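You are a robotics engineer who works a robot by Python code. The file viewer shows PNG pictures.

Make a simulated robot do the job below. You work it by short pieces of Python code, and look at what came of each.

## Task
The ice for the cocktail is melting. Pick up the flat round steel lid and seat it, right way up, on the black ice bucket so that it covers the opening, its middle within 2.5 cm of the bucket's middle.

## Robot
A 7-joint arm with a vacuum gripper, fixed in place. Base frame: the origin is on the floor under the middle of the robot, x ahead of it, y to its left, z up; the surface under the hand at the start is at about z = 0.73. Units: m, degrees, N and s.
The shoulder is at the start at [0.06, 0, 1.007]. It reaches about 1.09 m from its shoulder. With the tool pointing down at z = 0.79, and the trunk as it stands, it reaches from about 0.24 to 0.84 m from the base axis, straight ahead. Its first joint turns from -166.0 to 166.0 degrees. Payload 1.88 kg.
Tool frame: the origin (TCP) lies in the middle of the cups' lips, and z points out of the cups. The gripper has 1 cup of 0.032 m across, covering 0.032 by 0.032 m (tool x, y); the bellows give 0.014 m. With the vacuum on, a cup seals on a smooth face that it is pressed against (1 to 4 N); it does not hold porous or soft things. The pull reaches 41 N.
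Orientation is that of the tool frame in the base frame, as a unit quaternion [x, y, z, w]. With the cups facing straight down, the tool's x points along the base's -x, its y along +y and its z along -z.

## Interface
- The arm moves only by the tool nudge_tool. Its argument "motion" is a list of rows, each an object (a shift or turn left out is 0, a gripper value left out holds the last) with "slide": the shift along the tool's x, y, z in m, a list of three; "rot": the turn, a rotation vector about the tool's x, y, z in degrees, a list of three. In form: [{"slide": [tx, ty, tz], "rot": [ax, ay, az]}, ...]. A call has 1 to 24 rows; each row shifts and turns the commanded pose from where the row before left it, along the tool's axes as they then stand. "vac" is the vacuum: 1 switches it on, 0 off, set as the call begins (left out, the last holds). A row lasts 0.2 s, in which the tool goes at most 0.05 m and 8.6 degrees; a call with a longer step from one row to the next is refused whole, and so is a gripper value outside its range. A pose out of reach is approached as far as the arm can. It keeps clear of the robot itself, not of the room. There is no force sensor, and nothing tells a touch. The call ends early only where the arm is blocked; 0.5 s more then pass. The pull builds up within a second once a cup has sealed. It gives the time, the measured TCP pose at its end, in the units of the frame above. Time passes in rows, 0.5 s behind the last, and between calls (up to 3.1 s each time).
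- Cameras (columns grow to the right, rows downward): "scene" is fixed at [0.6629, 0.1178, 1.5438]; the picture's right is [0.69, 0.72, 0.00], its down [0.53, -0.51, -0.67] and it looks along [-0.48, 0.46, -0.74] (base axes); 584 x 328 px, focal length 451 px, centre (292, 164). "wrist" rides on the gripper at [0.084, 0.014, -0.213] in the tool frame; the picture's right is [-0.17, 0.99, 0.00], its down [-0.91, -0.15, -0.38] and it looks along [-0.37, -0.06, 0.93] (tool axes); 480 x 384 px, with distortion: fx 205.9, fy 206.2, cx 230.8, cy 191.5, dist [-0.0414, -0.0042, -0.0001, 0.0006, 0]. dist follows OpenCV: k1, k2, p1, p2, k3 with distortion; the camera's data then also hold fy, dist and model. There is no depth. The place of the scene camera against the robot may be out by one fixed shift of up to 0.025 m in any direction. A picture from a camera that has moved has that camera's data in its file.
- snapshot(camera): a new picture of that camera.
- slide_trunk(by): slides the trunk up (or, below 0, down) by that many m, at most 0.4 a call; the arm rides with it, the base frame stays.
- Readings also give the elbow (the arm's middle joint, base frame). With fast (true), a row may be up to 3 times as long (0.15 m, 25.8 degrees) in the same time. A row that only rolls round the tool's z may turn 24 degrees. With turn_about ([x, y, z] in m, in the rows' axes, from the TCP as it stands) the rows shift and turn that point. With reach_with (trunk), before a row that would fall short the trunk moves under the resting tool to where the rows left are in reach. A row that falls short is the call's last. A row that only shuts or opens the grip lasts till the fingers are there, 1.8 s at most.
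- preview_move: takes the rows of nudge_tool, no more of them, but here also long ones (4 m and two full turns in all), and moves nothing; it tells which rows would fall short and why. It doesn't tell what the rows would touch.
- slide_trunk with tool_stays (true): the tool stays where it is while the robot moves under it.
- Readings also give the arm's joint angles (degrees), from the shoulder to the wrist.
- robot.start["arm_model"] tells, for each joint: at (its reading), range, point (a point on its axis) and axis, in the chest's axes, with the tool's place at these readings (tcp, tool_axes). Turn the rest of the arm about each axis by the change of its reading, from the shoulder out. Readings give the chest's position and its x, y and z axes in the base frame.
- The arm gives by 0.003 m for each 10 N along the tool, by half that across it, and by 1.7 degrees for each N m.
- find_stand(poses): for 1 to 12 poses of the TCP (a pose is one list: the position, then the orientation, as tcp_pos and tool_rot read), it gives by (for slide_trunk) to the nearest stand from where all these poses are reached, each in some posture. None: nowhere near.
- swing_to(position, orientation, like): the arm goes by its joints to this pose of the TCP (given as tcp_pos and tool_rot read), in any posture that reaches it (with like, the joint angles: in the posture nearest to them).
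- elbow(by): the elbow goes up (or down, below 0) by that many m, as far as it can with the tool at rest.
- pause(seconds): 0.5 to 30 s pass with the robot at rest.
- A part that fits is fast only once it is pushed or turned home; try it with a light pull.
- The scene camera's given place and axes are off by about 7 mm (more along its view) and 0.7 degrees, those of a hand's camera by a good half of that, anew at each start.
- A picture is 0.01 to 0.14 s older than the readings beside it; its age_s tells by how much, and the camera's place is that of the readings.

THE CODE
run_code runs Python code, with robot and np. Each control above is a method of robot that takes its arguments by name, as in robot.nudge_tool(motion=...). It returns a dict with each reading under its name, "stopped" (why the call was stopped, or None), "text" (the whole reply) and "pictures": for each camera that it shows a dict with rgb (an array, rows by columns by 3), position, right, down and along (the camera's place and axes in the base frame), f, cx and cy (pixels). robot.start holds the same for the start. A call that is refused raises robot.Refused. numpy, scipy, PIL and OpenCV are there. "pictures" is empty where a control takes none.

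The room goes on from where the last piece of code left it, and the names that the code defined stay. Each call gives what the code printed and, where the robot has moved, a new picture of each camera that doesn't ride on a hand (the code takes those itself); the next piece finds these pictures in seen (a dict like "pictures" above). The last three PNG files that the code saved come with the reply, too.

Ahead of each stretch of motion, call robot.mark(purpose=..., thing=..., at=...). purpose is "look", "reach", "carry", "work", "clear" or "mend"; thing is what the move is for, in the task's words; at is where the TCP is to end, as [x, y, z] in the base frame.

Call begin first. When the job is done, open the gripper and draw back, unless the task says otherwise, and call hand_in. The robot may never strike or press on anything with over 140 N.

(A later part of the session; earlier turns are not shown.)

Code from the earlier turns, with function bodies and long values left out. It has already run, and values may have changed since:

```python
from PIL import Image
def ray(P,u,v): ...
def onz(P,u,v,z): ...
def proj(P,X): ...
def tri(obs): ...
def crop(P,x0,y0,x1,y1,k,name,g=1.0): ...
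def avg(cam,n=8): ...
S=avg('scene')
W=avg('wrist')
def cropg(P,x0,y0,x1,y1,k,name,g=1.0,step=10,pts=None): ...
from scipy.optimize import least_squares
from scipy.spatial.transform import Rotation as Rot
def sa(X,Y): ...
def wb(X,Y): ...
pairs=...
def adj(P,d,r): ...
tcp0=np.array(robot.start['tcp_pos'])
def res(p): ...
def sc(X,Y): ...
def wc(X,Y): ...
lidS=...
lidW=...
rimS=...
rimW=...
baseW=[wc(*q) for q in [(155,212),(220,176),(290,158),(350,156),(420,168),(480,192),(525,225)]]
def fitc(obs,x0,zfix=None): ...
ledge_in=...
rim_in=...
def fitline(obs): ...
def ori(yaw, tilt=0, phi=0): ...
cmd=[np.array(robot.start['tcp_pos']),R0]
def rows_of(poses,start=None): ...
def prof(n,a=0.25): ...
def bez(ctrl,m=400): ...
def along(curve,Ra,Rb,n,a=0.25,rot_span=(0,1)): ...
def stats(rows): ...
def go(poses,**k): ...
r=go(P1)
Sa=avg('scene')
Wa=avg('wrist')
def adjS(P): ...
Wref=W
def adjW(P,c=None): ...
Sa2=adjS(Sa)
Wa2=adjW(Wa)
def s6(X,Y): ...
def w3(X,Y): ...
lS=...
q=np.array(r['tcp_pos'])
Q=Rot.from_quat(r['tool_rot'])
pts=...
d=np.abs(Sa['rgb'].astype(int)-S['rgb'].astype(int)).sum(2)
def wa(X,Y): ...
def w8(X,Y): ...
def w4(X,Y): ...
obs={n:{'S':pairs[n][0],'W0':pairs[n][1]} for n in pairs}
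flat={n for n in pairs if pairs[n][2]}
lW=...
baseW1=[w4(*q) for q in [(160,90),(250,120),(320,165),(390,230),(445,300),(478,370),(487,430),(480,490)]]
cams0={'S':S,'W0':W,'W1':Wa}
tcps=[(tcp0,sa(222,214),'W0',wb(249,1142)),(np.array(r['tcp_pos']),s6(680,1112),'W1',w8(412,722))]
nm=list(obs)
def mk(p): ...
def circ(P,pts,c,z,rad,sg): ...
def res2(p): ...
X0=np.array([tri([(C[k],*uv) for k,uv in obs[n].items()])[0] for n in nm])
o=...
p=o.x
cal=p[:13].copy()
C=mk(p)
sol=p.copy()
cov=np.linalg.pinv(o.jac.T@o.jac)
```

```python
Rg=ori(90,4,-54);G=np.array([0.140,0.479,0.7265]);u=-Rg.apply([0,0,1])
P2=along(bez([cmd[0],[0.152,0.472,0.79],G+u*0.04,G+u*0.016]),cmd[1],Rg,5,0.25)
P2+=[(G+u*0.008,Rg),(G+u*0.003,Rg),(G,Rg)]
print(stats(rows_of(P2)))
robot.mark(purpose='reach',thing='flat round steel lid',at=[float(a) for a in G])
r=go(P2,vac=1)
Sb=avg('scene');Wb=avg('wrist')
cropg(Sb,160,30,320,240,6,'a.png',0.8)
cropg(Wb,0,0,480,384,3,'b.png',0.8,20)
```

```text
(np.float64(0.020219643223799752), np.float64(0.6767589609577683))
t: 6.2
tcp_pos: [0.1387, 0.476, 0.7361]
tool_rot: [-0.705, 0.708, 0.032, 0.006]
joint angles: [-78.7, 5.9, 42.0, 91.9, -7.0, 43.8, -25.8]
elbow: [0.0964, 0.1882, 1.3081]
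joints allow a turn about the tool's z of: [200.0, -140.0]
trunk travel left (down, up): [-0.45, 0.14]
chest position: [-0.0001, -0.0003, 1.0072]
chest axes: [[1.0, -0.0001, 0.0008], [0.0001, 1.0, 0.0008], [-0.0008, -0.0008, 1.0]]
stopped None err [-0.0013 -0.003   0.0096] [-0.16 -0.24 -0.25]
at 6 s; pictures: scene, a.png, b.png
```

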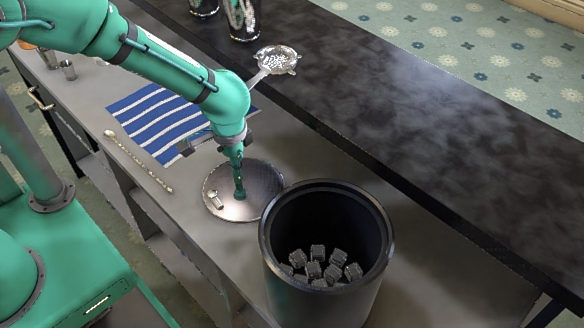

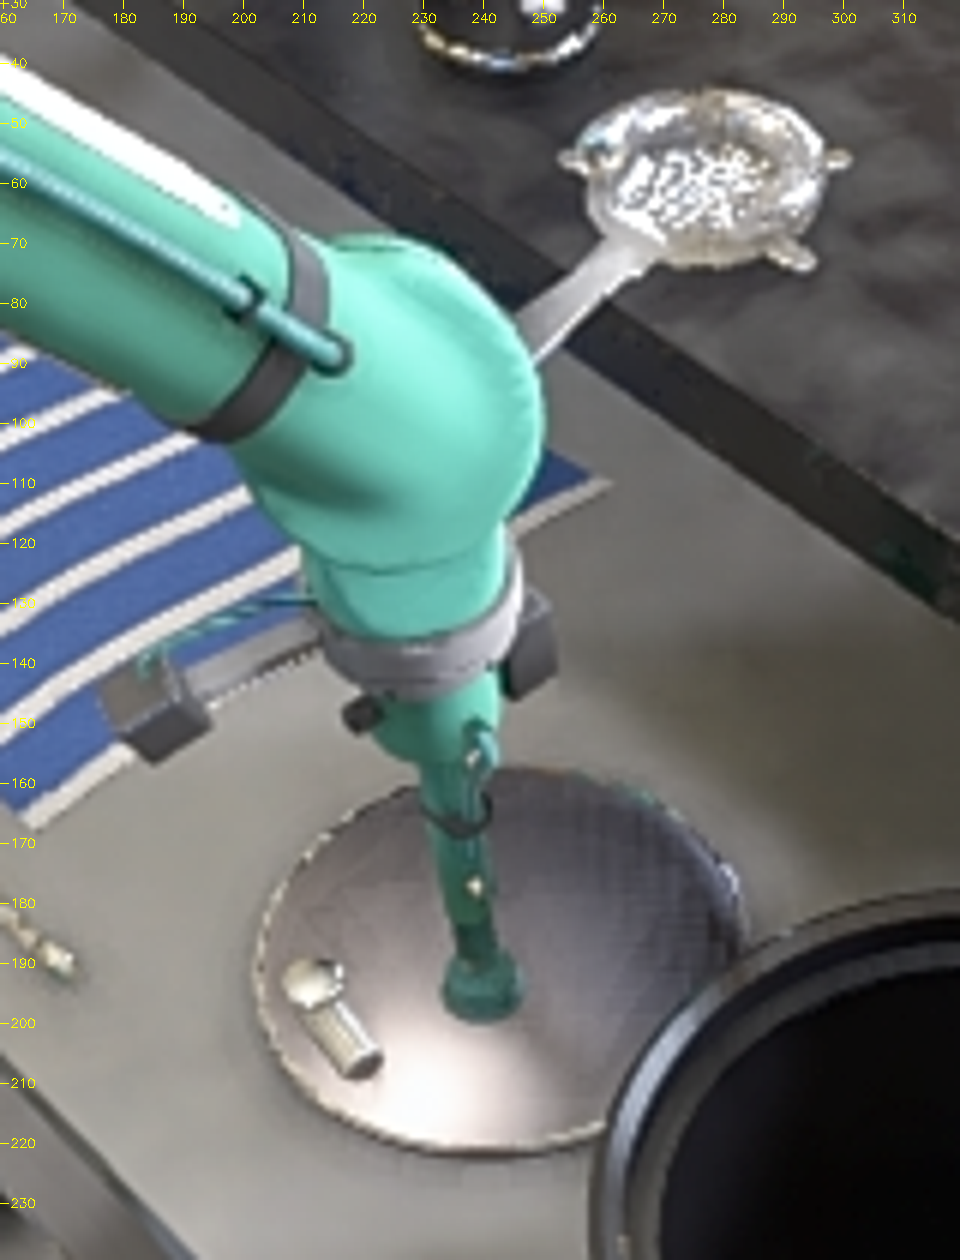

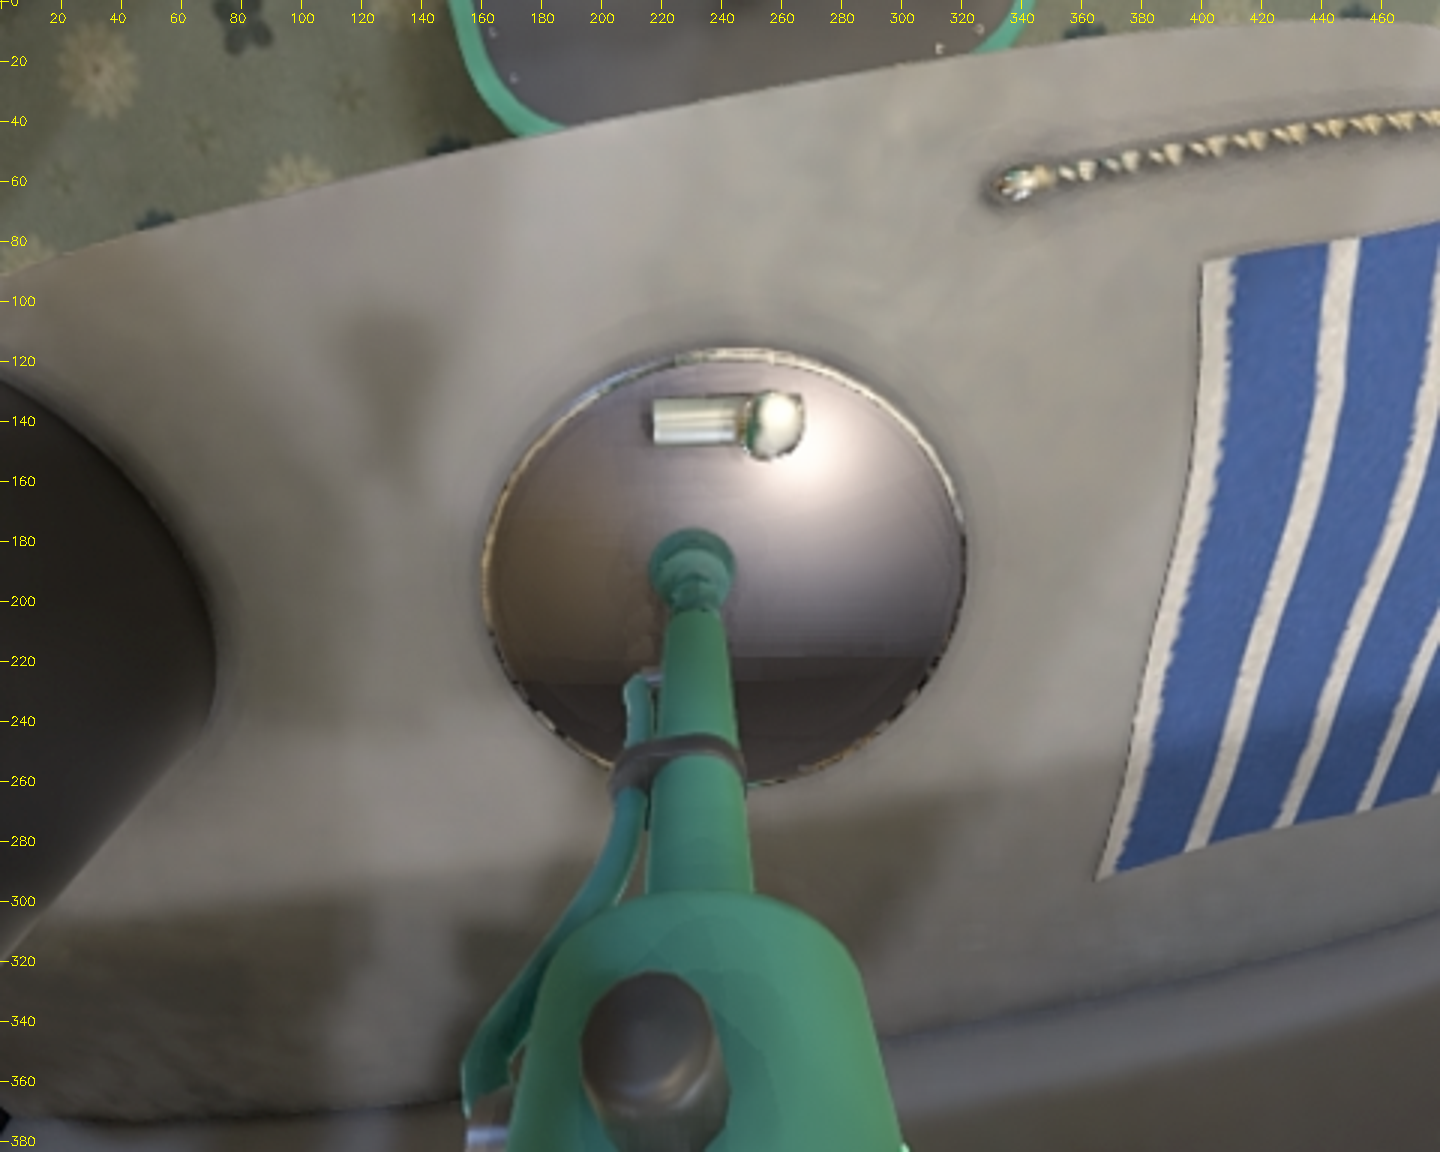

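```python
rg=r;Sb2=adjS(Sb);Wb2=adjW(Wb)
lWb=[w3(*q) for q in [(481,580),(495,500),(535,435),(600,383),(670,355),(740,347),(810,359),(880,395),(935,455),(965,530),(963,600),(935,670),(885,730),(820,770),(765,785),(490,645),(520,700),(565,745),(605,770)]]
print('lid at grasp',fitc([(Wb2,lWb)],[.13,.5,.735,.09],0.734))
print('chest corner',[onz(Sb2,137,280,z).round(3) for z in(0.7,0.8,0.85)])
start=[np.array(rg['tcp_pos']),Rg]
T1=np.array([0.215,0.378,1.01])
cur=bez([cmd[0],[0.143,0.474,0.80],[0.175,0.375,0.80],[0.185,0.36,0.95],T1])
P3=along(cur,Rg,Rg,13,0.3)
for q,Q in P3:
    c=q+np.array([-0.011,0.02,0])
    print(q.round(3),'lid-handle',round(np.hypot(c[0]-.105,c[1]-.517)-.0955,3),'lid-bucket',round(np.hypot(c[0]-.428,c[1]-.439)-.204,3))
print(stats(rows_of(P3)),robot.preview_move(motion=rows_of(P3))['text'])
robot.mark(purpose='carry',thing='flat round steel lid',at=[float(a) for a in T1])
r=go(P3)
Sc=avg('scene');Wc=avg('wrist')
cropg(Sc,120,60,410,310,5,'a.png',0.8)
cropg(Wc,0,0,480,384,3,'b.png',0.7,20)
```

```text
lid at grasp (array([0.13  , 0.4952, 0.735 , 0.0954]), np.float64(0.0004))
chest corner [array([0.142, 0.199, 0.7  ]), array([0.205, 0.19 , 0.8  ]), array([0.236, 0.186, 0.85 ])]
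[0.14  0.479 0.731] lid-handle -0.065 lid-bucket 0.101
[0.141 0.475 0.744] lid-handle -0.062 lid-bucket 0.099
[0.145 0.465 0.764] lid-handle -0.052 lid-bucket 0.093
[0.152 0.446 0.788] lid-handle -0.033 lid-bucket 0.084
[0.161 0.424 0.815] lid-handle -0.01 lid-bucket 0.074
[0.169 0.404 0.843] lid-handle 0.011 lid-bucket 0.066
[0.177 0.389 0.874] lid-handle 0.028 lid-bucket 0.06
[0.185 0.379 0.907] lid-handle 0.041 lid-bucket 0.053
[0.193 0.373 0.941] lid-handle 0.05 lid-bucket 0.046
[0.201 0.372 0.972] lid-handle 0.055 lid-bucket 0.038
[0.208 0.374 0.994] lid-handle 0.058 lid-bucket 0.031
[0.213 0.377 1.006] lid-handle 0.059 lid-bucket 0.026
[0.215 0.378 1.01 ] lid-handle 0.059 lid-bucket 0.024
(np.float64(0.03546869828290017), np.float64(3.975693351829396e-16)) every row is in reach
t: 9.8
tcp_pos: [0.2154, 0.3782, 1.0113]
tool_rot: [-0.706, 0.708, 0.034, 0.005]
joint angles: [-64.8, -13.7, 21.9, 98.7, -20.7, 84.5, -50.7]
elbow: [0.068, 0.0186, 1.39]
joints allow a turn about the tool's z of: [220.0, -120.0]
trunk travel left (down, up): [-0.45, 0.14]
chest position: [-0.001, 0.0013, 1.007]
chest axes: [[1.0, 0.0, 0.0006], [0.0, 1.0, -0.0001], [-0.0006, 0.0001, 1.0]]
stopped None err [0.0004 0.0002 0.0013] [-0.08  0.   -0.16]
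at 10 s; pictures: scene, a.png, b.png
```

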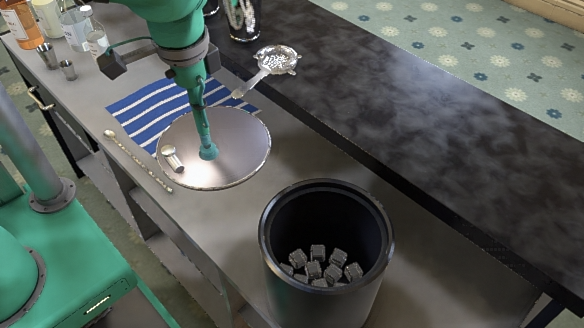

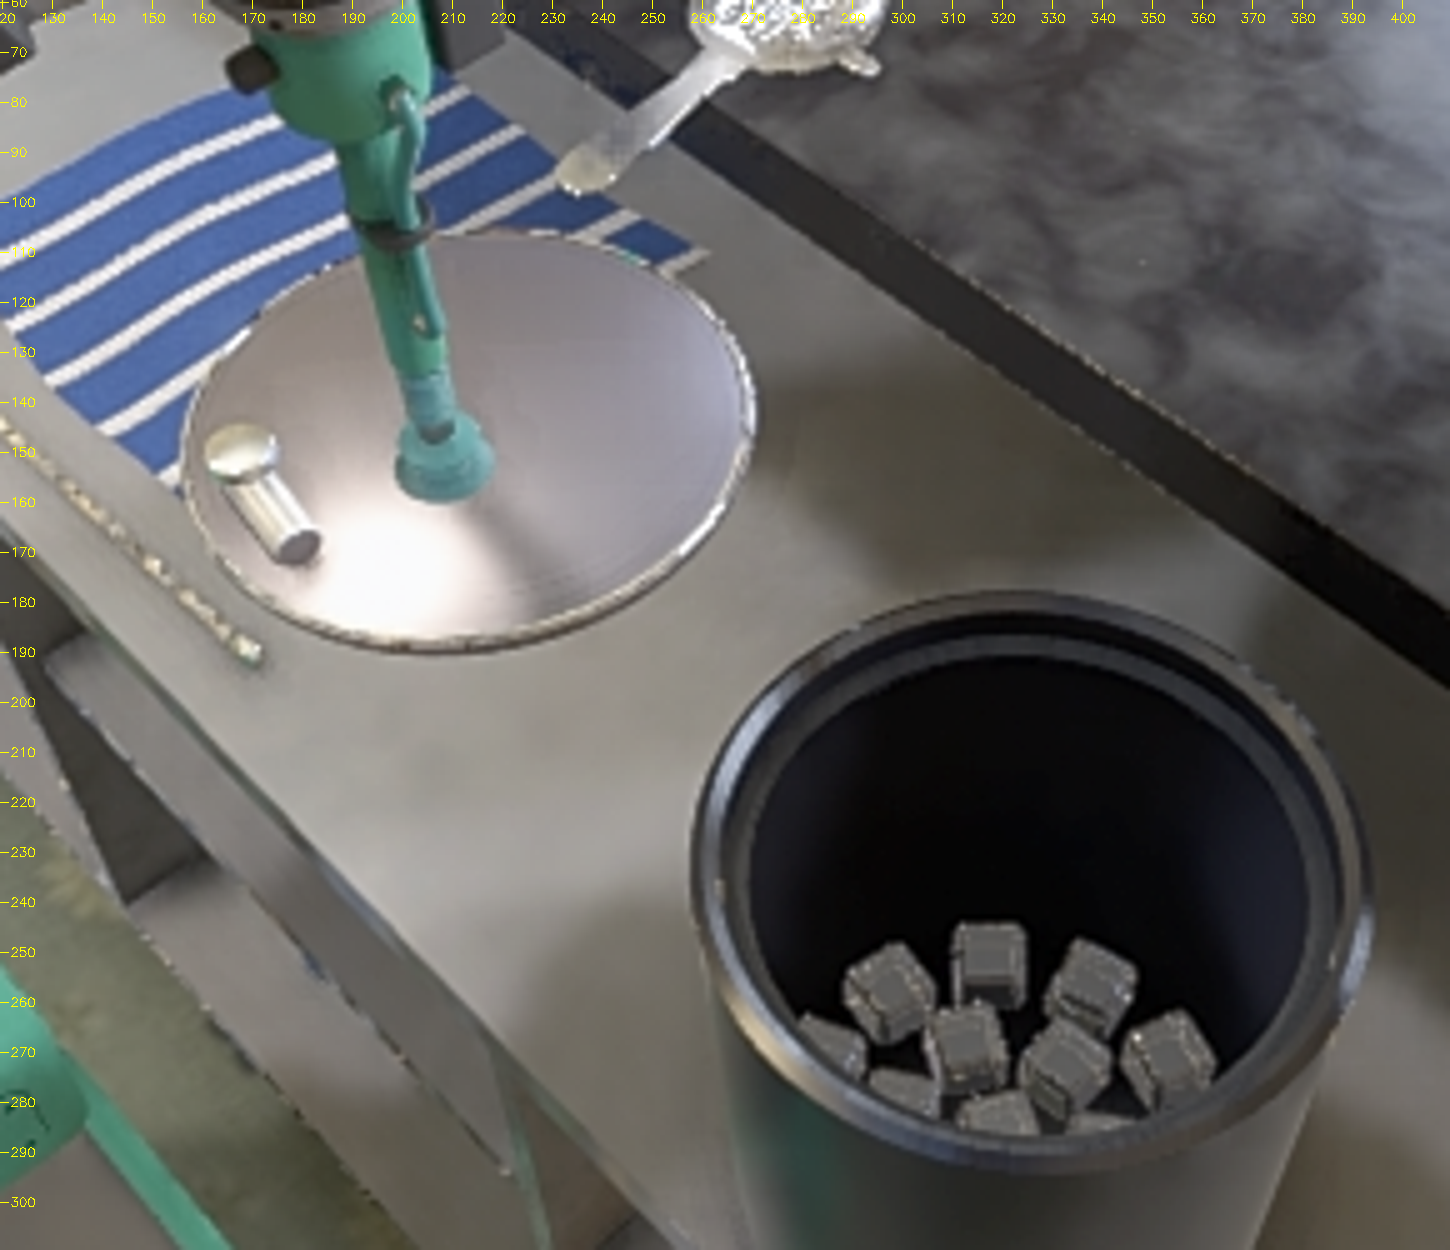

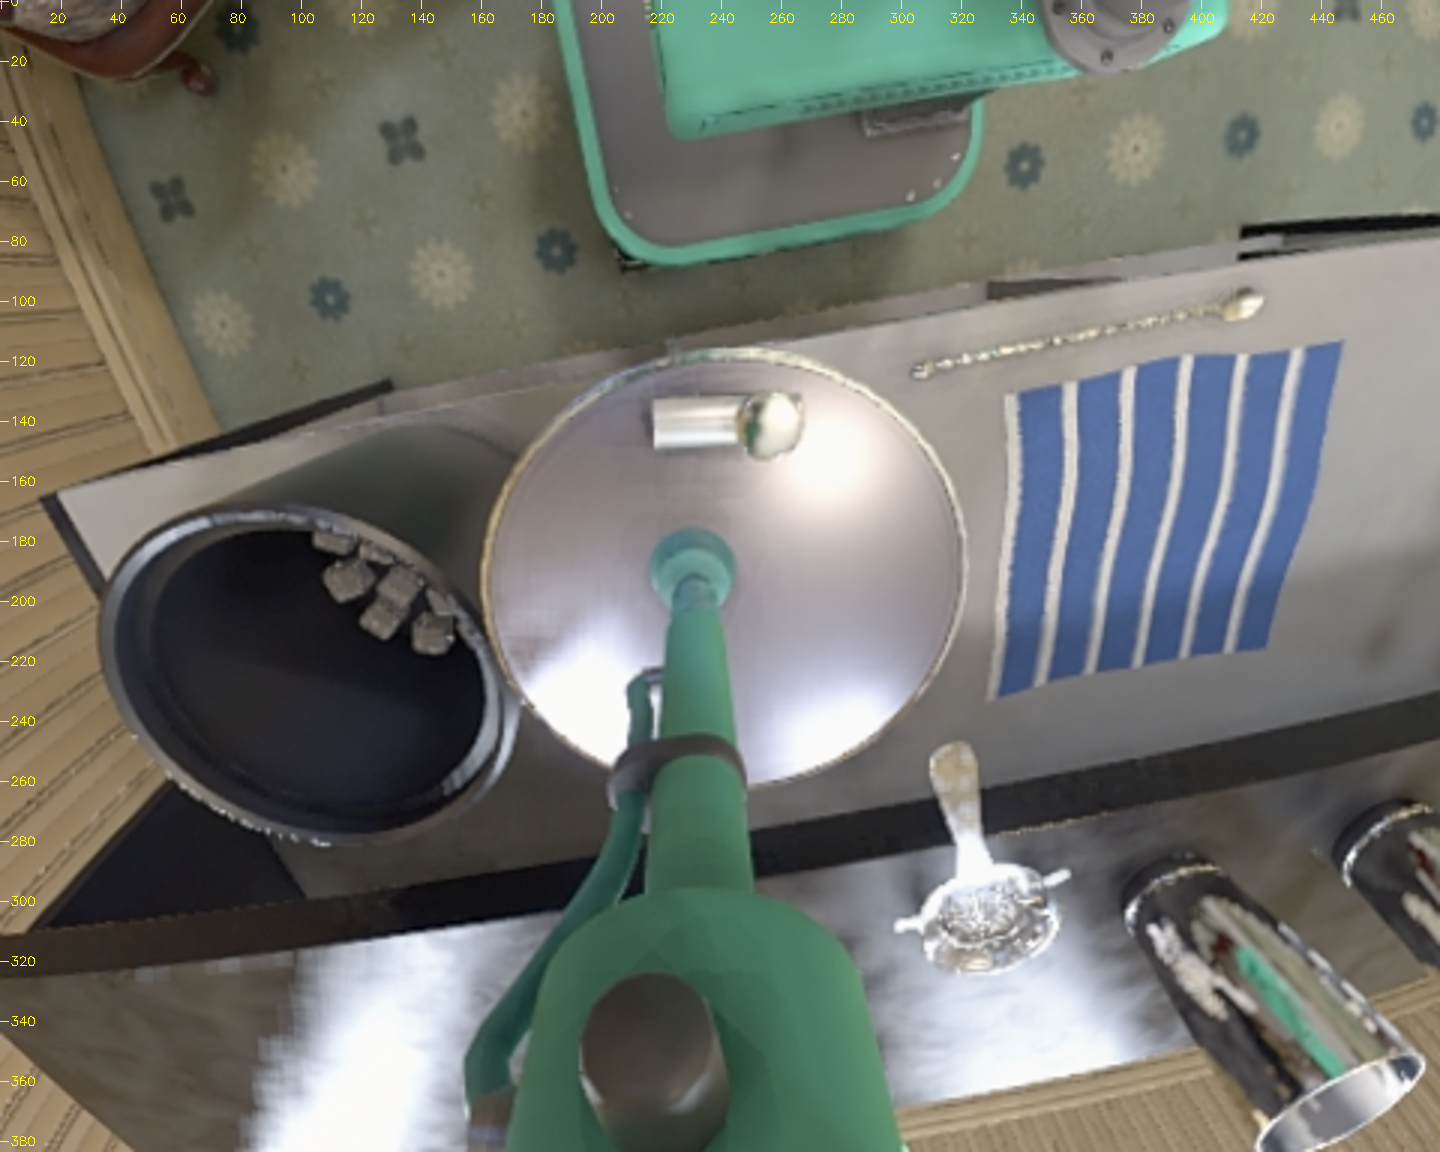

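```python
rc=r
cropg(Wc,25,155,185,295,9,'a.png',0.6)
cropg(Sc,150,98,280,198,11,'b.png',0.9)
cropg(Wc,290,100,460,345,6,'c.png',0.9)
```

```text
at 10 s; pictures: a.png, b.png, c.png
```

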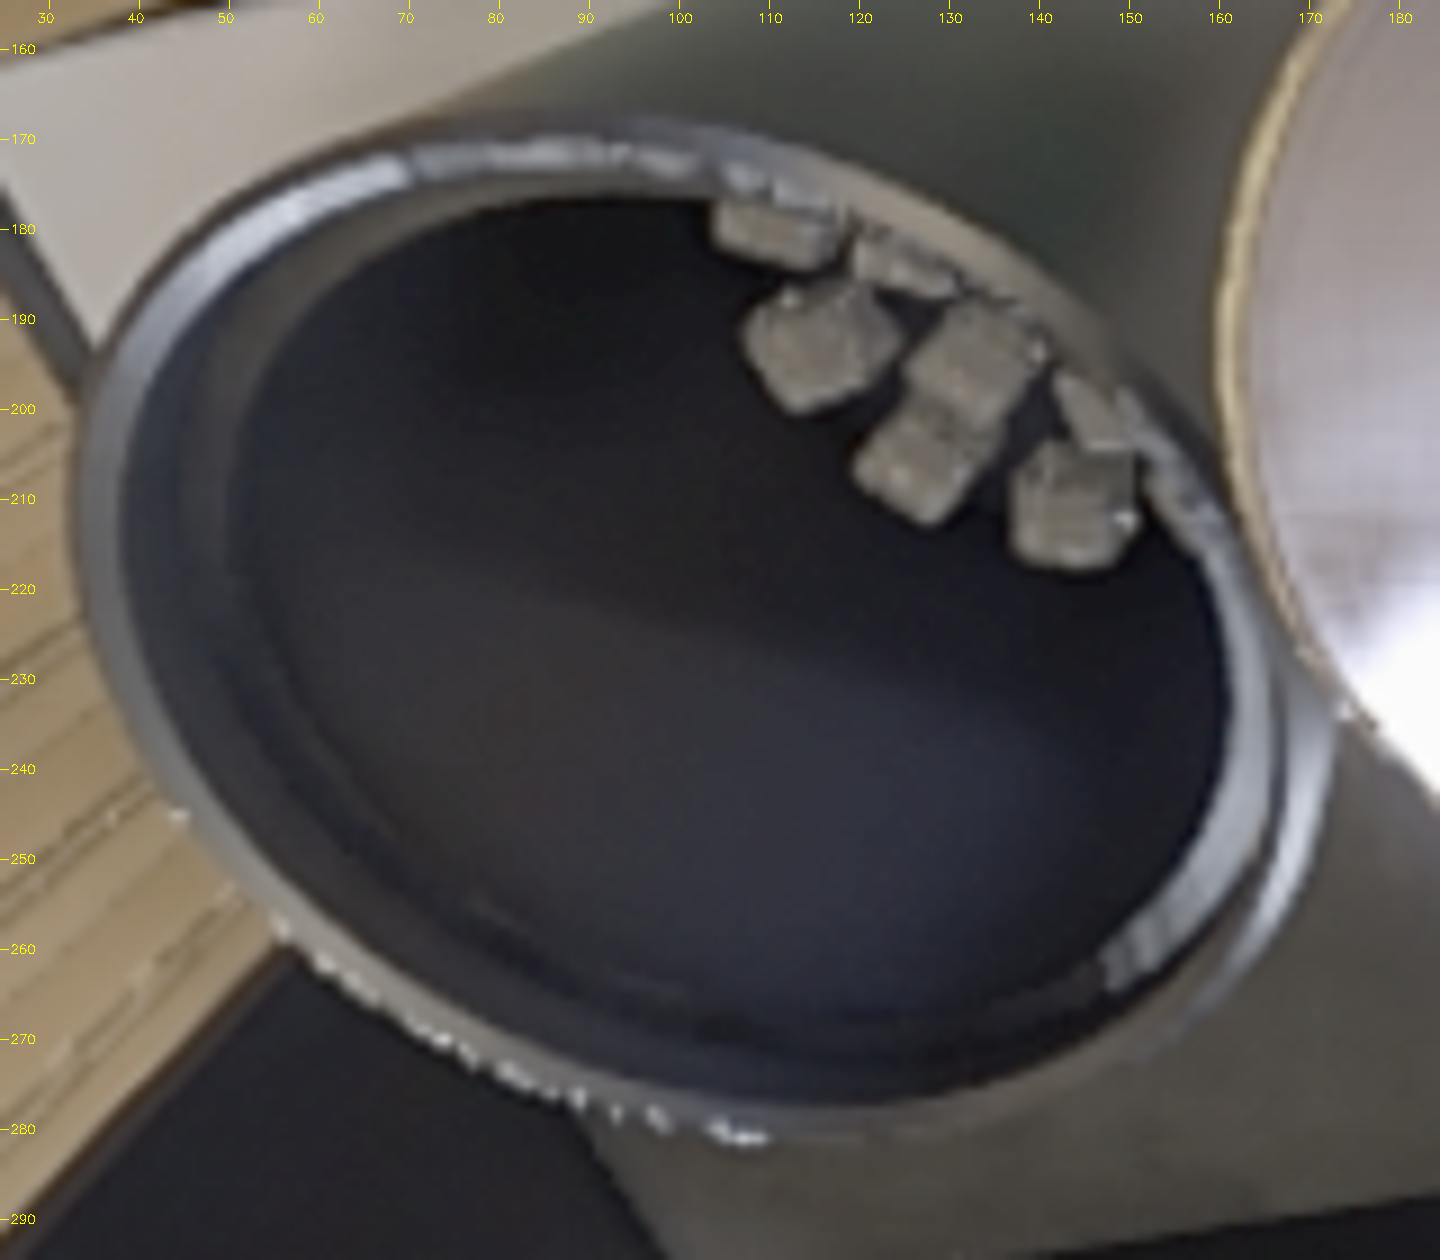

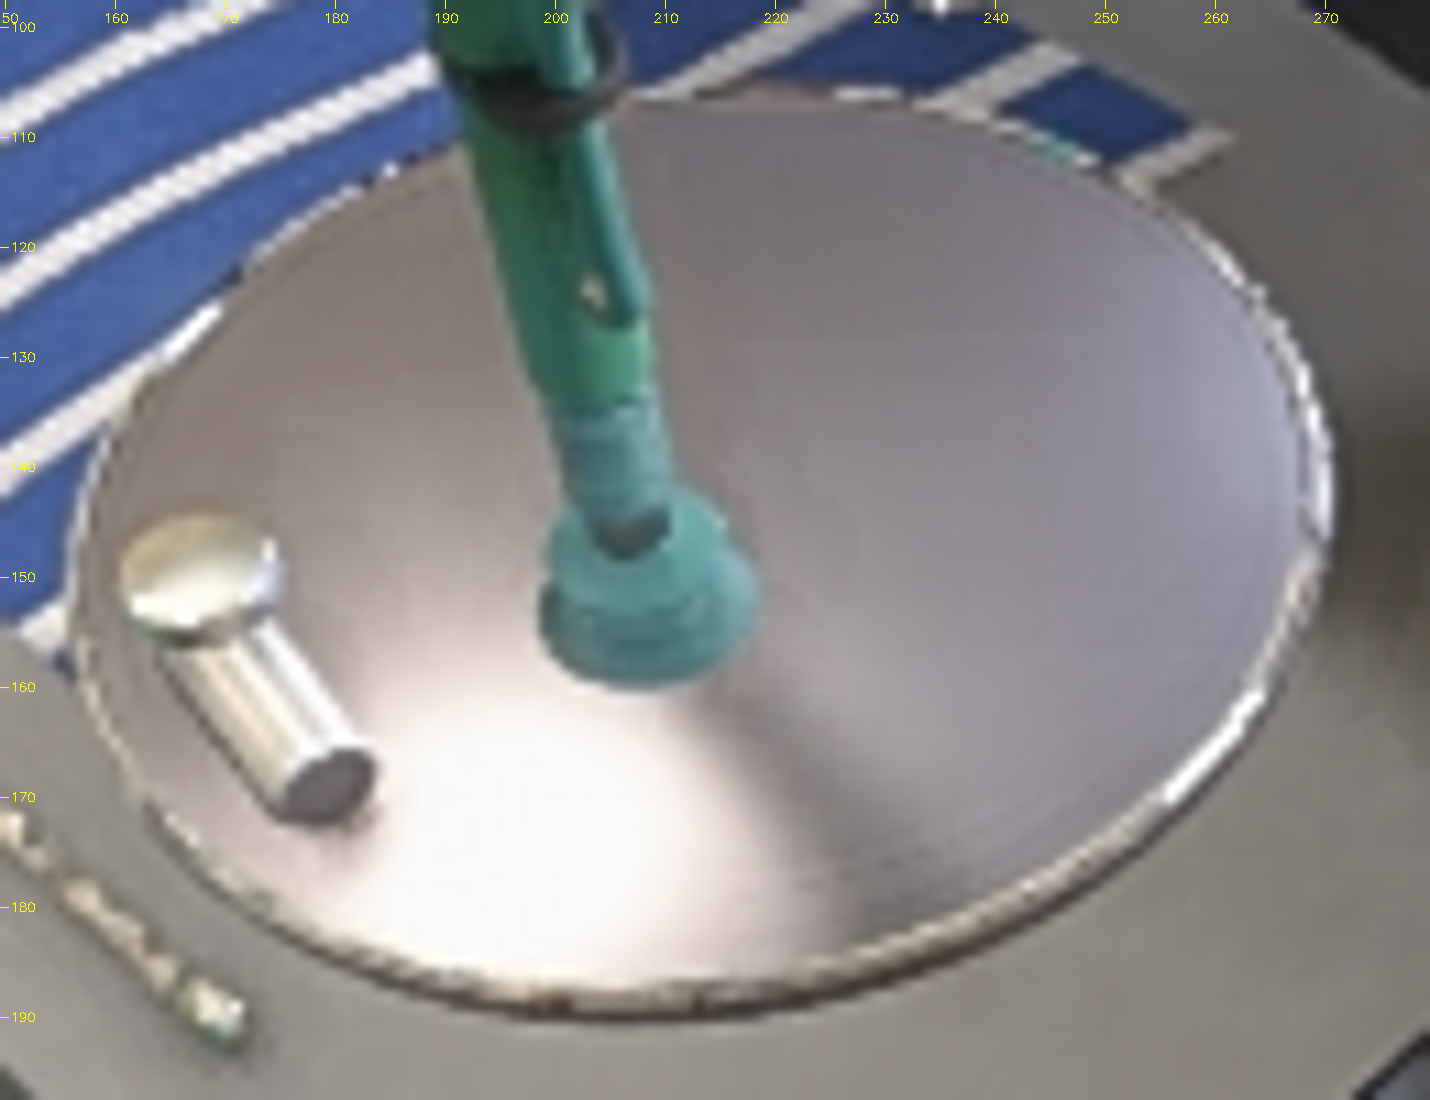

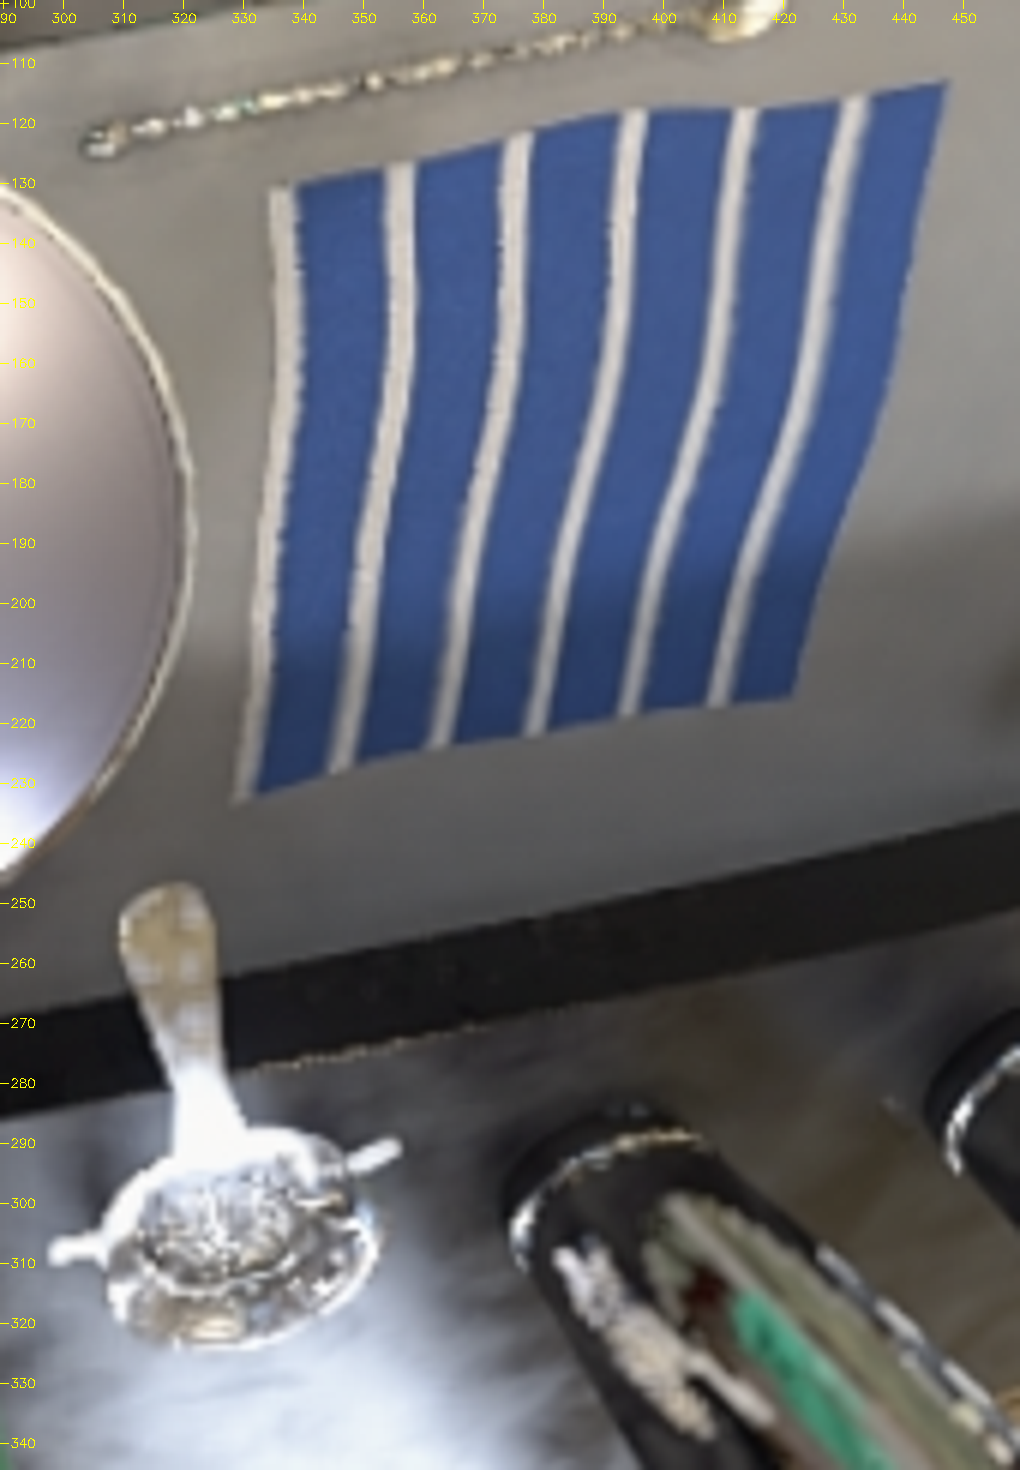

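```python
def w9(X,Y): return (X/9-.5+25,Y/9-.5+155)
def s11(X,Y): return (X/11-.5+150,Y/11-.5+98)
def w6(X,Y): return (X/6-.5+290,Y/6-.5+100)
rimW2=[w9(*q) for q in [(68,500),(95,360),(160,258),(260,185),(380,132),(520,108),(660,113),(800,150),(950,222),(1080,315),(1180,410),(1338,740),(1325,840),(1275,940),(1180,1030),(1040,1102),(880,1142),(720,1146),(560,1110),(420,1048),(280,945),(170,810),(98,660)]]
rimin2=[w9(*q) for q in [(120,510),(140,390),(200,295),(300,228),(420,183),(1285,720),(1275,830),(1220,935),(1120,1020),(980,1082),(830,1105),(680,1090),(540,1048),(400,975),(280,875),(185,750),(135,630)]]
ledin2=[w9(*q) for q in [(228,490),(250,380),(320,288),(430,225),(560,197),(690,198),(1205,570),(1229,700),(1205,820),(1140,915),(1040,985),(900,1022),(245,610)]]
lidS2=[s11(*q) for q in [(66,590),(85,470),(140,375),(240,258),(380,168),(680,90),(820,86),(970,110),(1110,165),(1240,260),(1310,365),(1335,480),(1315,610),(1250,730),(1130,850),(980,945),(820,1003),(640,1024),(470,1008),(310,955),(180,865),(100,750)]]
for n,q in dict(t6=(269,188),t5=(401,163),t4=(521,132),t3=(635,110),t2=(746,108),t1=(856,96),t0=(948,79),f6=(232,803),f5=(340,770),f3=(534,734),f2=(628,716),f1=(717,706),f0=(793,697),spend=(100,143),tip=(158,890),pr1=(395,1147)).items(): obs[n]['W3']=w6(*q)
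for n,q in dict(t6=(1203,262),t5=(1346,239),f6=(1095,881),f5=(1195,850),spend=(1016,184)).items(): obs[n]['W2']=w3(*q)
cams0.update(W2=Wb,W3=Wc);WK=['W0','W1','W2','W3']
pg=np.array(rg['tcp_pos']);Qg=Rot.from_quat(rg['tool_rot']);pc=np.array(rc['tcp_pos']);Qc=Rot.from_quat(rc['tool_rot'])
tcps=tcps[:2]+[(pg,(482/6-.5+160,992/6-.5+30),'W2',w8(412,722)),(pc,s11(650,605),'W3',w8(412,722))]
NP=13+24
def mk(p):
    C={'S':adj(S,p[0:3],p[3:6])}
    for i,k in enumerate(WK):
        C[k]=adj(adjW(cams0[k],p),p[13+6*i:16+6*i],p[16+6*i:19+6*i])
    return C
def res3(p):
    C=mk(p);zt=p[12];e=p[NP:NP+18];X=p[NP+18:].reshape(-1,3);rr=[]
    for n,x in zip(nm,X):
        for k,uv in obs[n].items(): rr+=list((proj(C[k],x)[0]-uv)/(0.6 if n in flat else 1.2))
        if n in flat: rr.append((x[2]-zt-0.002)/0.0015)
    for t,a,k,b in tcps: rr+=list((proj(C['S'],t)[0]-a)/0.8)+list((proj(C[k],t)[0]-b)/1.2)
    l0,l1,lr,lz,bc,bz,br,bb=e[0:2],e[2:4],e[4],e[5],e[6:8],e[8],e[9],e[10]
    zi,ri,zl,rl,l2=e[11],e[12],e[13],e[14],e[15:18]
    rr+=circ(C['S'],lidS,l0,lz,lr,1)+circ(C['W0'],lidW,l0,lz,lr,1)+circ(C['S'],lS,l1,lz,lr,1)+circ(C['W1'],lW,l1,lz,lr,1)+circ(C['W2'],lWb,l1,lz,lr,1)
    rr+=circ(C['S'],lidS2,l2[:2],l2[2],lr,1)+circ(C['W3'],lWb,l2[:2],l2[2],lr,1)
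    rr+=circ(C['S'],rimS,bc,bz,br,1)+circ(C['W0'],rimW,bc,bz,br,1.5)+circ(C['W3'],rimW2,bc,bz,br,1)+circ(C['W0'],baseW,bc,zt,bb,2)+circ(C['W1'],baseW1,bc,zt,bb,2)
    rr+=circ(C['S'],rim_in,bc,zi,ri,1)+circ(C['W3'],rimin2,bc,zi,ri,1)+circ(C['S'],ledge_in,bc,zl,rl,1)+circ(C['W3'],ledin2,bc,zl,rl,1)
    rr+=list(p[0:3]/0.014)+list(p[3:6]/np.radians(.5))+list(p[6:9]/0.003)+list(p[9:12]/np.radians(.35))+[(zt-0.73)/0.006]
    for i in range(4): rr+=list(p[13+6*i:16+6*i]/0.001)+list(p[16+6*i:19+6*i]/np.radians(.2))
    return np.array(rr)
o=least_squares(res3,np.r_[cal,np.zeros(24),sol[25:36],.95,.097,.94,.088,.206,.397,1.009,sol[38:]],x_scale=0.01)
p=o.x;e=p[NP:NP+18];print(o.cost,len(o.fun),p[0:3].round(4),np.degrees(p[3:6]).round(2),p[6:9].round(4),np.degrees(p[9:12]).round(2),'zt',p[12])
print(p[13:NP].reshape(4,6).round(4))
print('lid on table',e[2:4].round(4),e[5].round(4),'r',e[4].round(4),'offset',(np.r_[e[2:4],e[5]]-pg).round(4))
print('lid held',e[15:18].round(4),'offset',(e[15:18]-pc).round(4))
print('bucket',e[6:8].round(4),'outer z,r',e[8:10].round(4),'inner',e[11:13].round(4),'ledge',e[13:15].round(4))
cal=p[:13].copy();C=mk(p);sol3=p.copy();E=e.copy()
# tilt of the held lid
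def tiltfit(obs,x0):
    def f(x):
        n=Rot.from_rotvec([x[3],x[4],0]).apply([0,0,1]);out=[]
        for P,pts in obs:
            for u,v in pts:
                o_,d=ray(P,u,v);X=o_+d*((x[:3]-o_)@n)/(d@n);out.append(np.linalg.norm(X-x[:3])-x[5])
        return out
    o=least_squares(f,np.r_[x0,0,0,.095]);return o.x[:3].round(4),np.degrees(o.x[3:5]).round(2),o.x[5].round(4),np.std(o.fun).round(4)
print('held',tiltfit([(C['S'],lidS2),(C['W3'],lWb)],e[15:18]))
print('rim',tiltfit([(C['S'],rimS),(C['W3'],rimW2)],np.r_[e[6:9]]))
```

```text
65.57254045041745 458 [0.0073 0.0116 0.0106] [-0.53 -0.8   0.07] [0.0005 0.0001 0.0043] [ 0.25  0.04 -0.22] zt 0.7298874356495694
[[-0.0002 -0.0008  0.0003 -0.0009 -0.      0.0023]
 [-0.0002 -0.      0.001  -0.0007  0.0022 -0.0024]
 [-0.0006  0.0002 -0.0002  0.0004  0.0003 -0.001 ]
 [ 0.      0.0001 -0.0006 -0.0002 -0.      0.    ]]
lid on table [0.1287 0.4954] 0.7341 r 0.0956 offset [-0.01    0.0194 -0.002 ]
lid held [0.2052 0.3961 1.0099] offset [-0.0102  0.0179 -0.0014]
bucket [0.4269 0.4376] outer z,r [0.9523 0.1074] inner [0.9524 0.0971] ledge [0.9388 0.0886]
held (array([0.206 , 0.3953, 1.0108]), array([0.89, 1.28]), np.float64(0.0949), np.float64(0.0007))
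rim (array([0.4272, 0.4378, 0.9521]), array([ 0.51, -0.38]), np.float64(0.1072), np.float64(0.0013))
at 10 s; pictures: none, as the robot has not moved
```

```python
H=np.array([0.437,0.419,0.968])
P4=along(bez([cmd[0],[0.30,0.395,1.025],[0.425,0.417,1.025],[0.437,0.419,1.0],H]),Rg,Rg,11,0.35)
print([q.round(3).tolist() for q,_ in P4],stats(rows_of(P4)),robot.preview_move(motion=rows_of(P4))['text'])
robot.mark(purpose='carry',thing='flat round steel lid onto the black ice bucket',at=[0.437,0.419,0.945])
r=go(P4);rd=r
Sd=avg('scene');Wd=avg('wrist')
cropg(Sd,245,160,410,310,8,'a.png',0.7)
cropg(Wd,140,95,345,285,7,'b.png',0.7)
```

```text
[[0.219, 0.379, 1.011], [0.233, 0.381, 1.013], [0.255, 0.386, 1.016], [0.286, 0.392, 1.018], [0.321, 0.398, 1.019], [0.355, 0.404, 1.018], [0.39, 0.411, 1.013], [0.419, 0.416, 1.002], [0.434, 0.419, 0.986], [0.437, 0.419, 0.973], [0.437, 0.419, 0.968]] (np.float64(0.03517260642019517), np.float64(0.0)) every row is in reach
t: 12.5
tcp_pos: [0.4372, 0.4192, 0.9679]
tool_rot: [-0.706, 0.708, 0.034, 0.005]
joint angles: [-45.8, 13.1, 18.5, 75.5, -20.8, 85.9, -70.3]
elbow: [0.1888, 0.1317, 1.3464]
joints allow a turn about the tool's z of: [240.0, -100.0]
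trunk travel left (down, up): [-0.45, 0.14]
chest position: [-0.001, 0.0015, 1.007]
chest axes: [[1.0, 0.0, 0.0006], [0.0, 1.0, -0.0003], [-0.0006, 0.0003, 1.0]]
stopped None err [ 0.0002  0.0002 -0.0001] [-0.08  0.   -0.16]
at 12 s; pictures: scene, a.png, b.png
```

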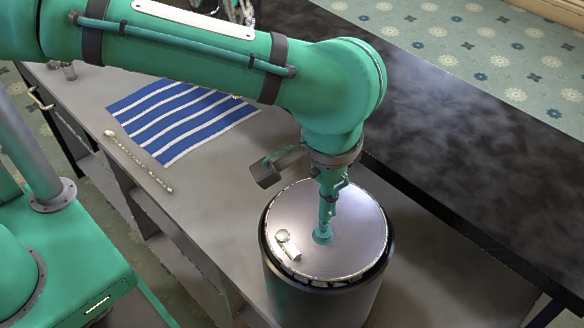

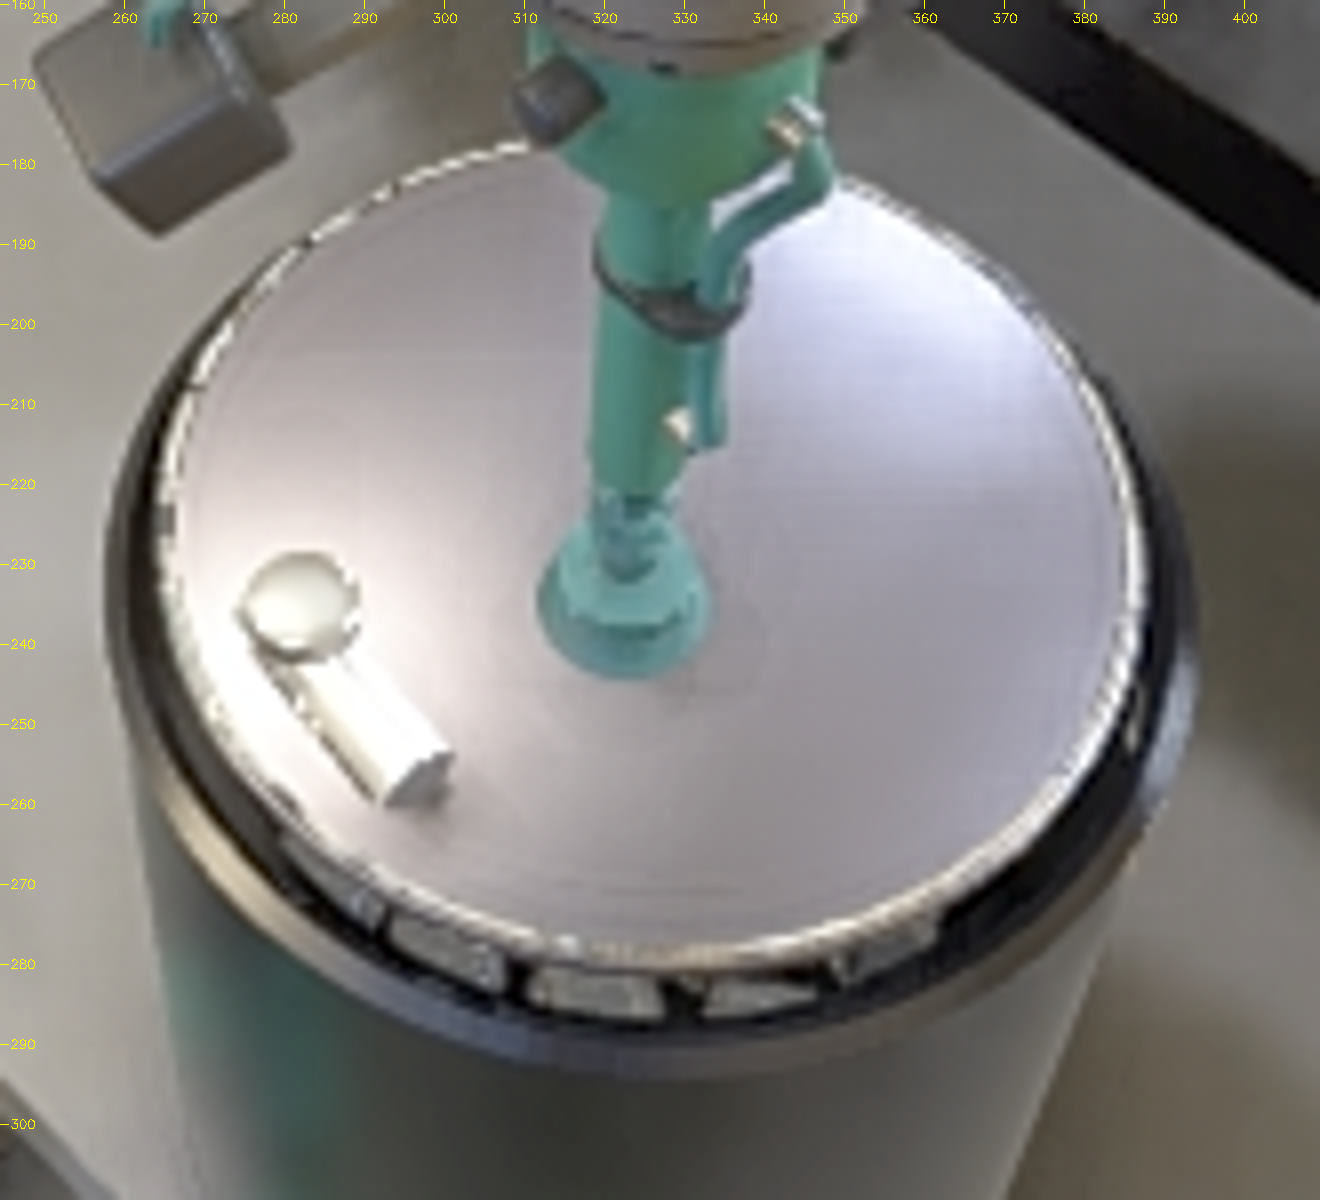

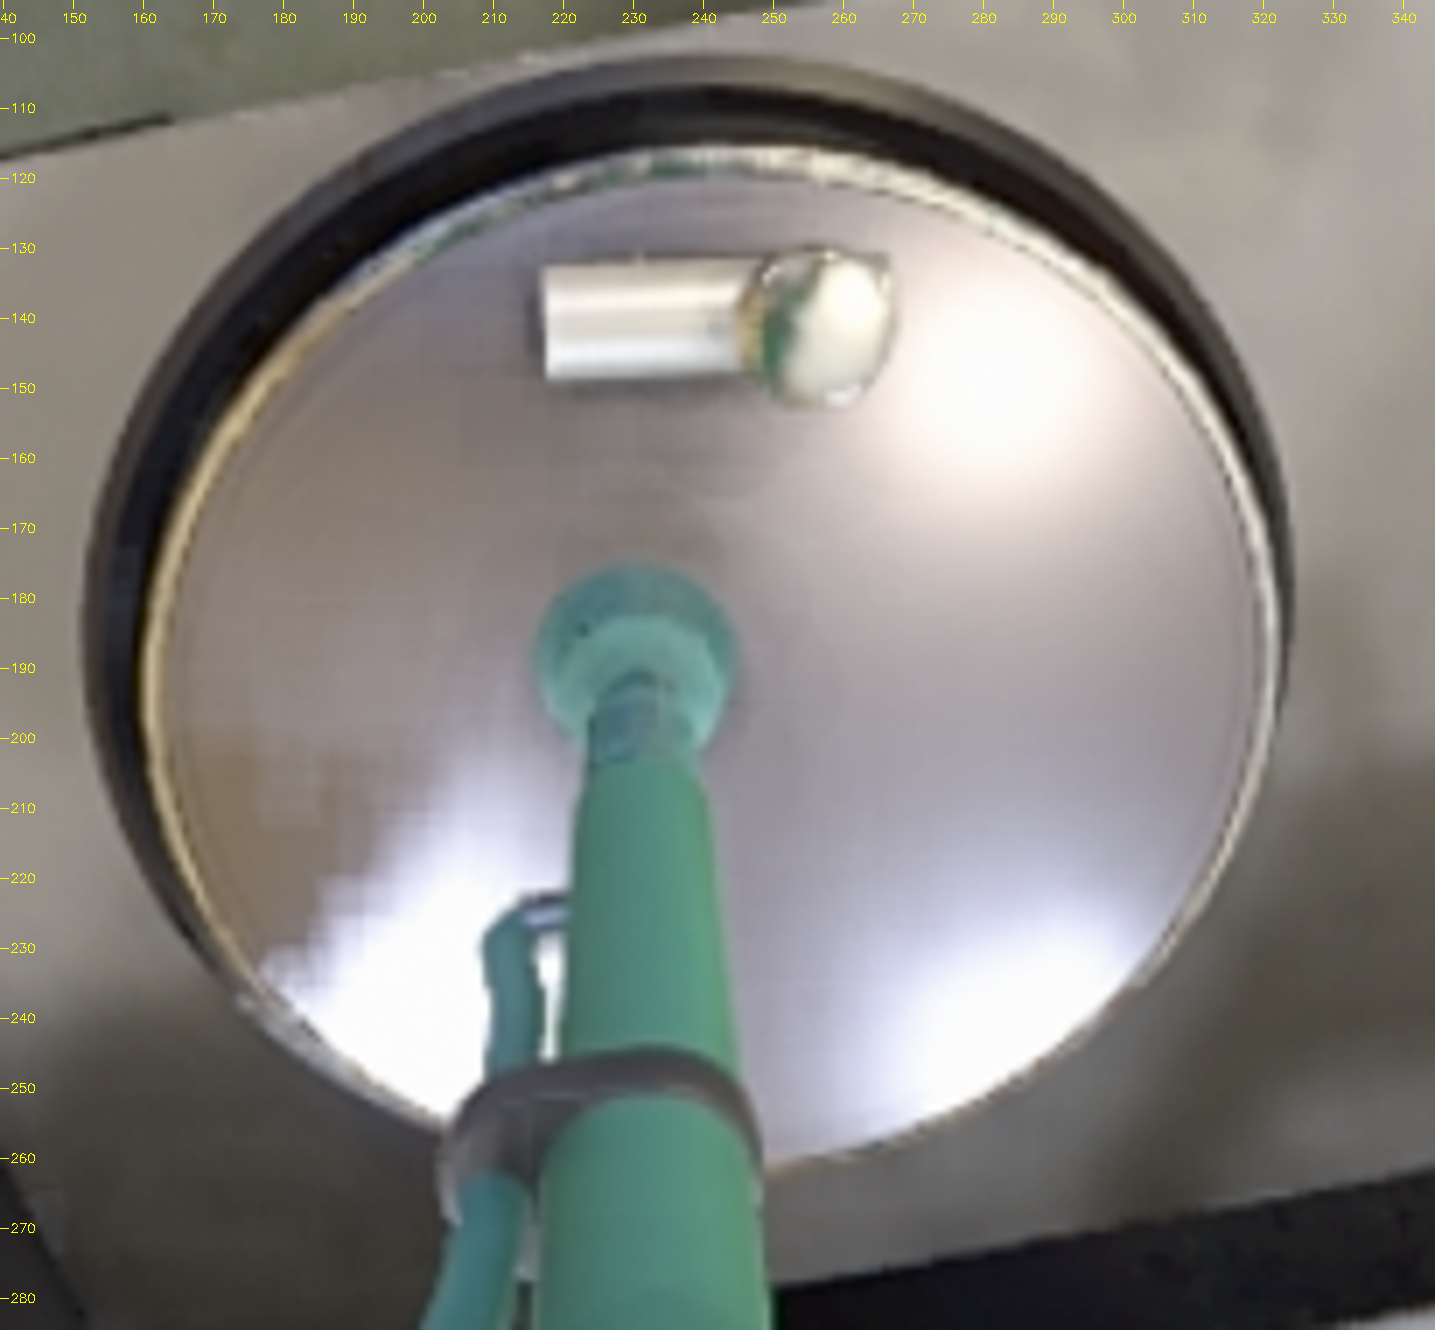

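```python
def w7(X,Y): return (X/7-.5+140,Y/7-.5+95)
def s8(X,Y): return (X/8-.5+245,Y/8-.5+160)
Sd2=adjS(Sd);Wd2=adjW(Wd)
rimW4=[w7(*q) for q in [(80,630),(100,480),(165,345),(270,222),(400,130),(550,72),(710,52),(870,70),(1020,135),(1150,245),(1240,385),(1290,530),(1295,620),(100,770),(160,900),(230,1000)]]
lidW4=[w7(*q) for q in [(141,690),(165,540),(230,410),(340,288),(470,200),(600,157),(740,143),(880,162),(1020,222),(1140,320),(1230,455),(1278,600),(1275,730),(1225,870),(1140,990),(1020,1085),(880,1148),(780,1170),(160,810),(220,940)]]
lidS4=[s8(*q) for q in [(155,540),(172,430),(225,322),(310,232),(420,168),(520,140),(860,180),(960,240),(1060,335),(1125,455),(1148,570),(1135,680),(1075,795),(980,885),(860,947),(700,973),(560,960),(430,918),(310,840),(215,735),(168,635)]]
a=fitc([(Sd2,rimS),(Wd2,rimW4)],[.427,.437,.952,.107]);b=fitc([(Sd2,lidS4),(Wd2,lidW4)],[.427,.437,.966,.095])
print('rim',a,'lid',b,'diff',b[0]-a[0])
for P,x,y in((Sd2,rimS,lidS4),(Wd2,rimW4,lidW4)):
    a=fitc([(P,x)],[.427,.437,.952,.107],0.9523);b=fitc([(P,y)],[.427,.437,.966,.095],0.966);print(a,b,(b[0]-a[0])[:2])
print(tiltfit([(Sd2,lidS4),(Wd2,lidW4)],[.427,.437,.966]),tiltfit([(Sd2,rimS),(Wd2,rimW4)],[.427,.437,.952]))
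```

```text
rim (array([0.428 , 0.4366, 0.9534, 0.1069]), np.float64(0.0009)) lid (array([0.4256, 0.4382, 0.9663, 0.0959]), np.float64(0.001)) diff [-0.0024  0.0016  0.0129 -0.011 ]
(array([ 0.4275,  0.4374, -0.1842,  0.1072]), np.float64(0.0009)) (array([0.425 , 0.4393, 0.966 , 0.0963]), np.float64(0.0005)) [-0.0025  0.0019]
(array([0.4283, 0.4358, 0.9531, 0.1066]), np.float64(0.0005)) (array([0.4257, 0.4373, 0.9638, 0.0956]), np.float64(0.0007)) [-0.0026  0.0015]
(array([0.426 , 0.4381, 0.9668]), array([-0.62,  0.78]), np.float64(0.0958), np.float64(0.0009)) (array([0.429 , 0.4359, 0.9548]), array([-0.09,  1.39]), np.float64(0.1062), np.float64(0.0007))
at 12 s; pictures: none, as the robot has not moved
```

```python
F=np.array([0.4394,0.4175,0.9435])
P5=[(np.array([0.4388,0.4179,0.965]),Rg),(np.array([*F[:2],0.960]),Rg),(np.array([*F[:2],0.954]),Rg),(np.array([*F[:2],0.949]),Rg),(np.array([*F[:2],0.9455]),Rg),(F,Rg)]
robot.mark(purpose='carry',thing='flat round steel lid onto the black ice bucket',at=[float(a) for a in F])
r=go(P5);re_=r
Se=avg('scene');We=avg('wrist')
cropg(Se,245,160,410,310,8,'a.png',0.7)
cropg(We,130,90,345,290,7,'b.png',0.7)
```

```text
t: 13.9
tcp_pos: [0.4396, 0.4165, 0.9453]
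tool_rot: [-0.706, 0.708, 0.032, 0.005]
joint angles: [-45.6, 13.3, 20.0, 76.6, -19.7, 82.4, -69.2]
elbow: [0.1924, 0.134, 1.3413]
joints allow a turn about the tool's z of: [240.0, -100.0]
trunk travel left (down, up): [-0.45, 0.14]
chest position: [-0.0013, 0.0015, 1.0071]
chest axes: [[1.0, 0.0001, 0.0009], [-0.0001, 1.0, -0.0003], [-0.0009, 0.0003, 1.0]]
stopped None err [ 0.0002 -0.001   0.0018] [-0.24 -0.16 -0.16]
at 14 s; pictures: scene, a.png, b.png
```

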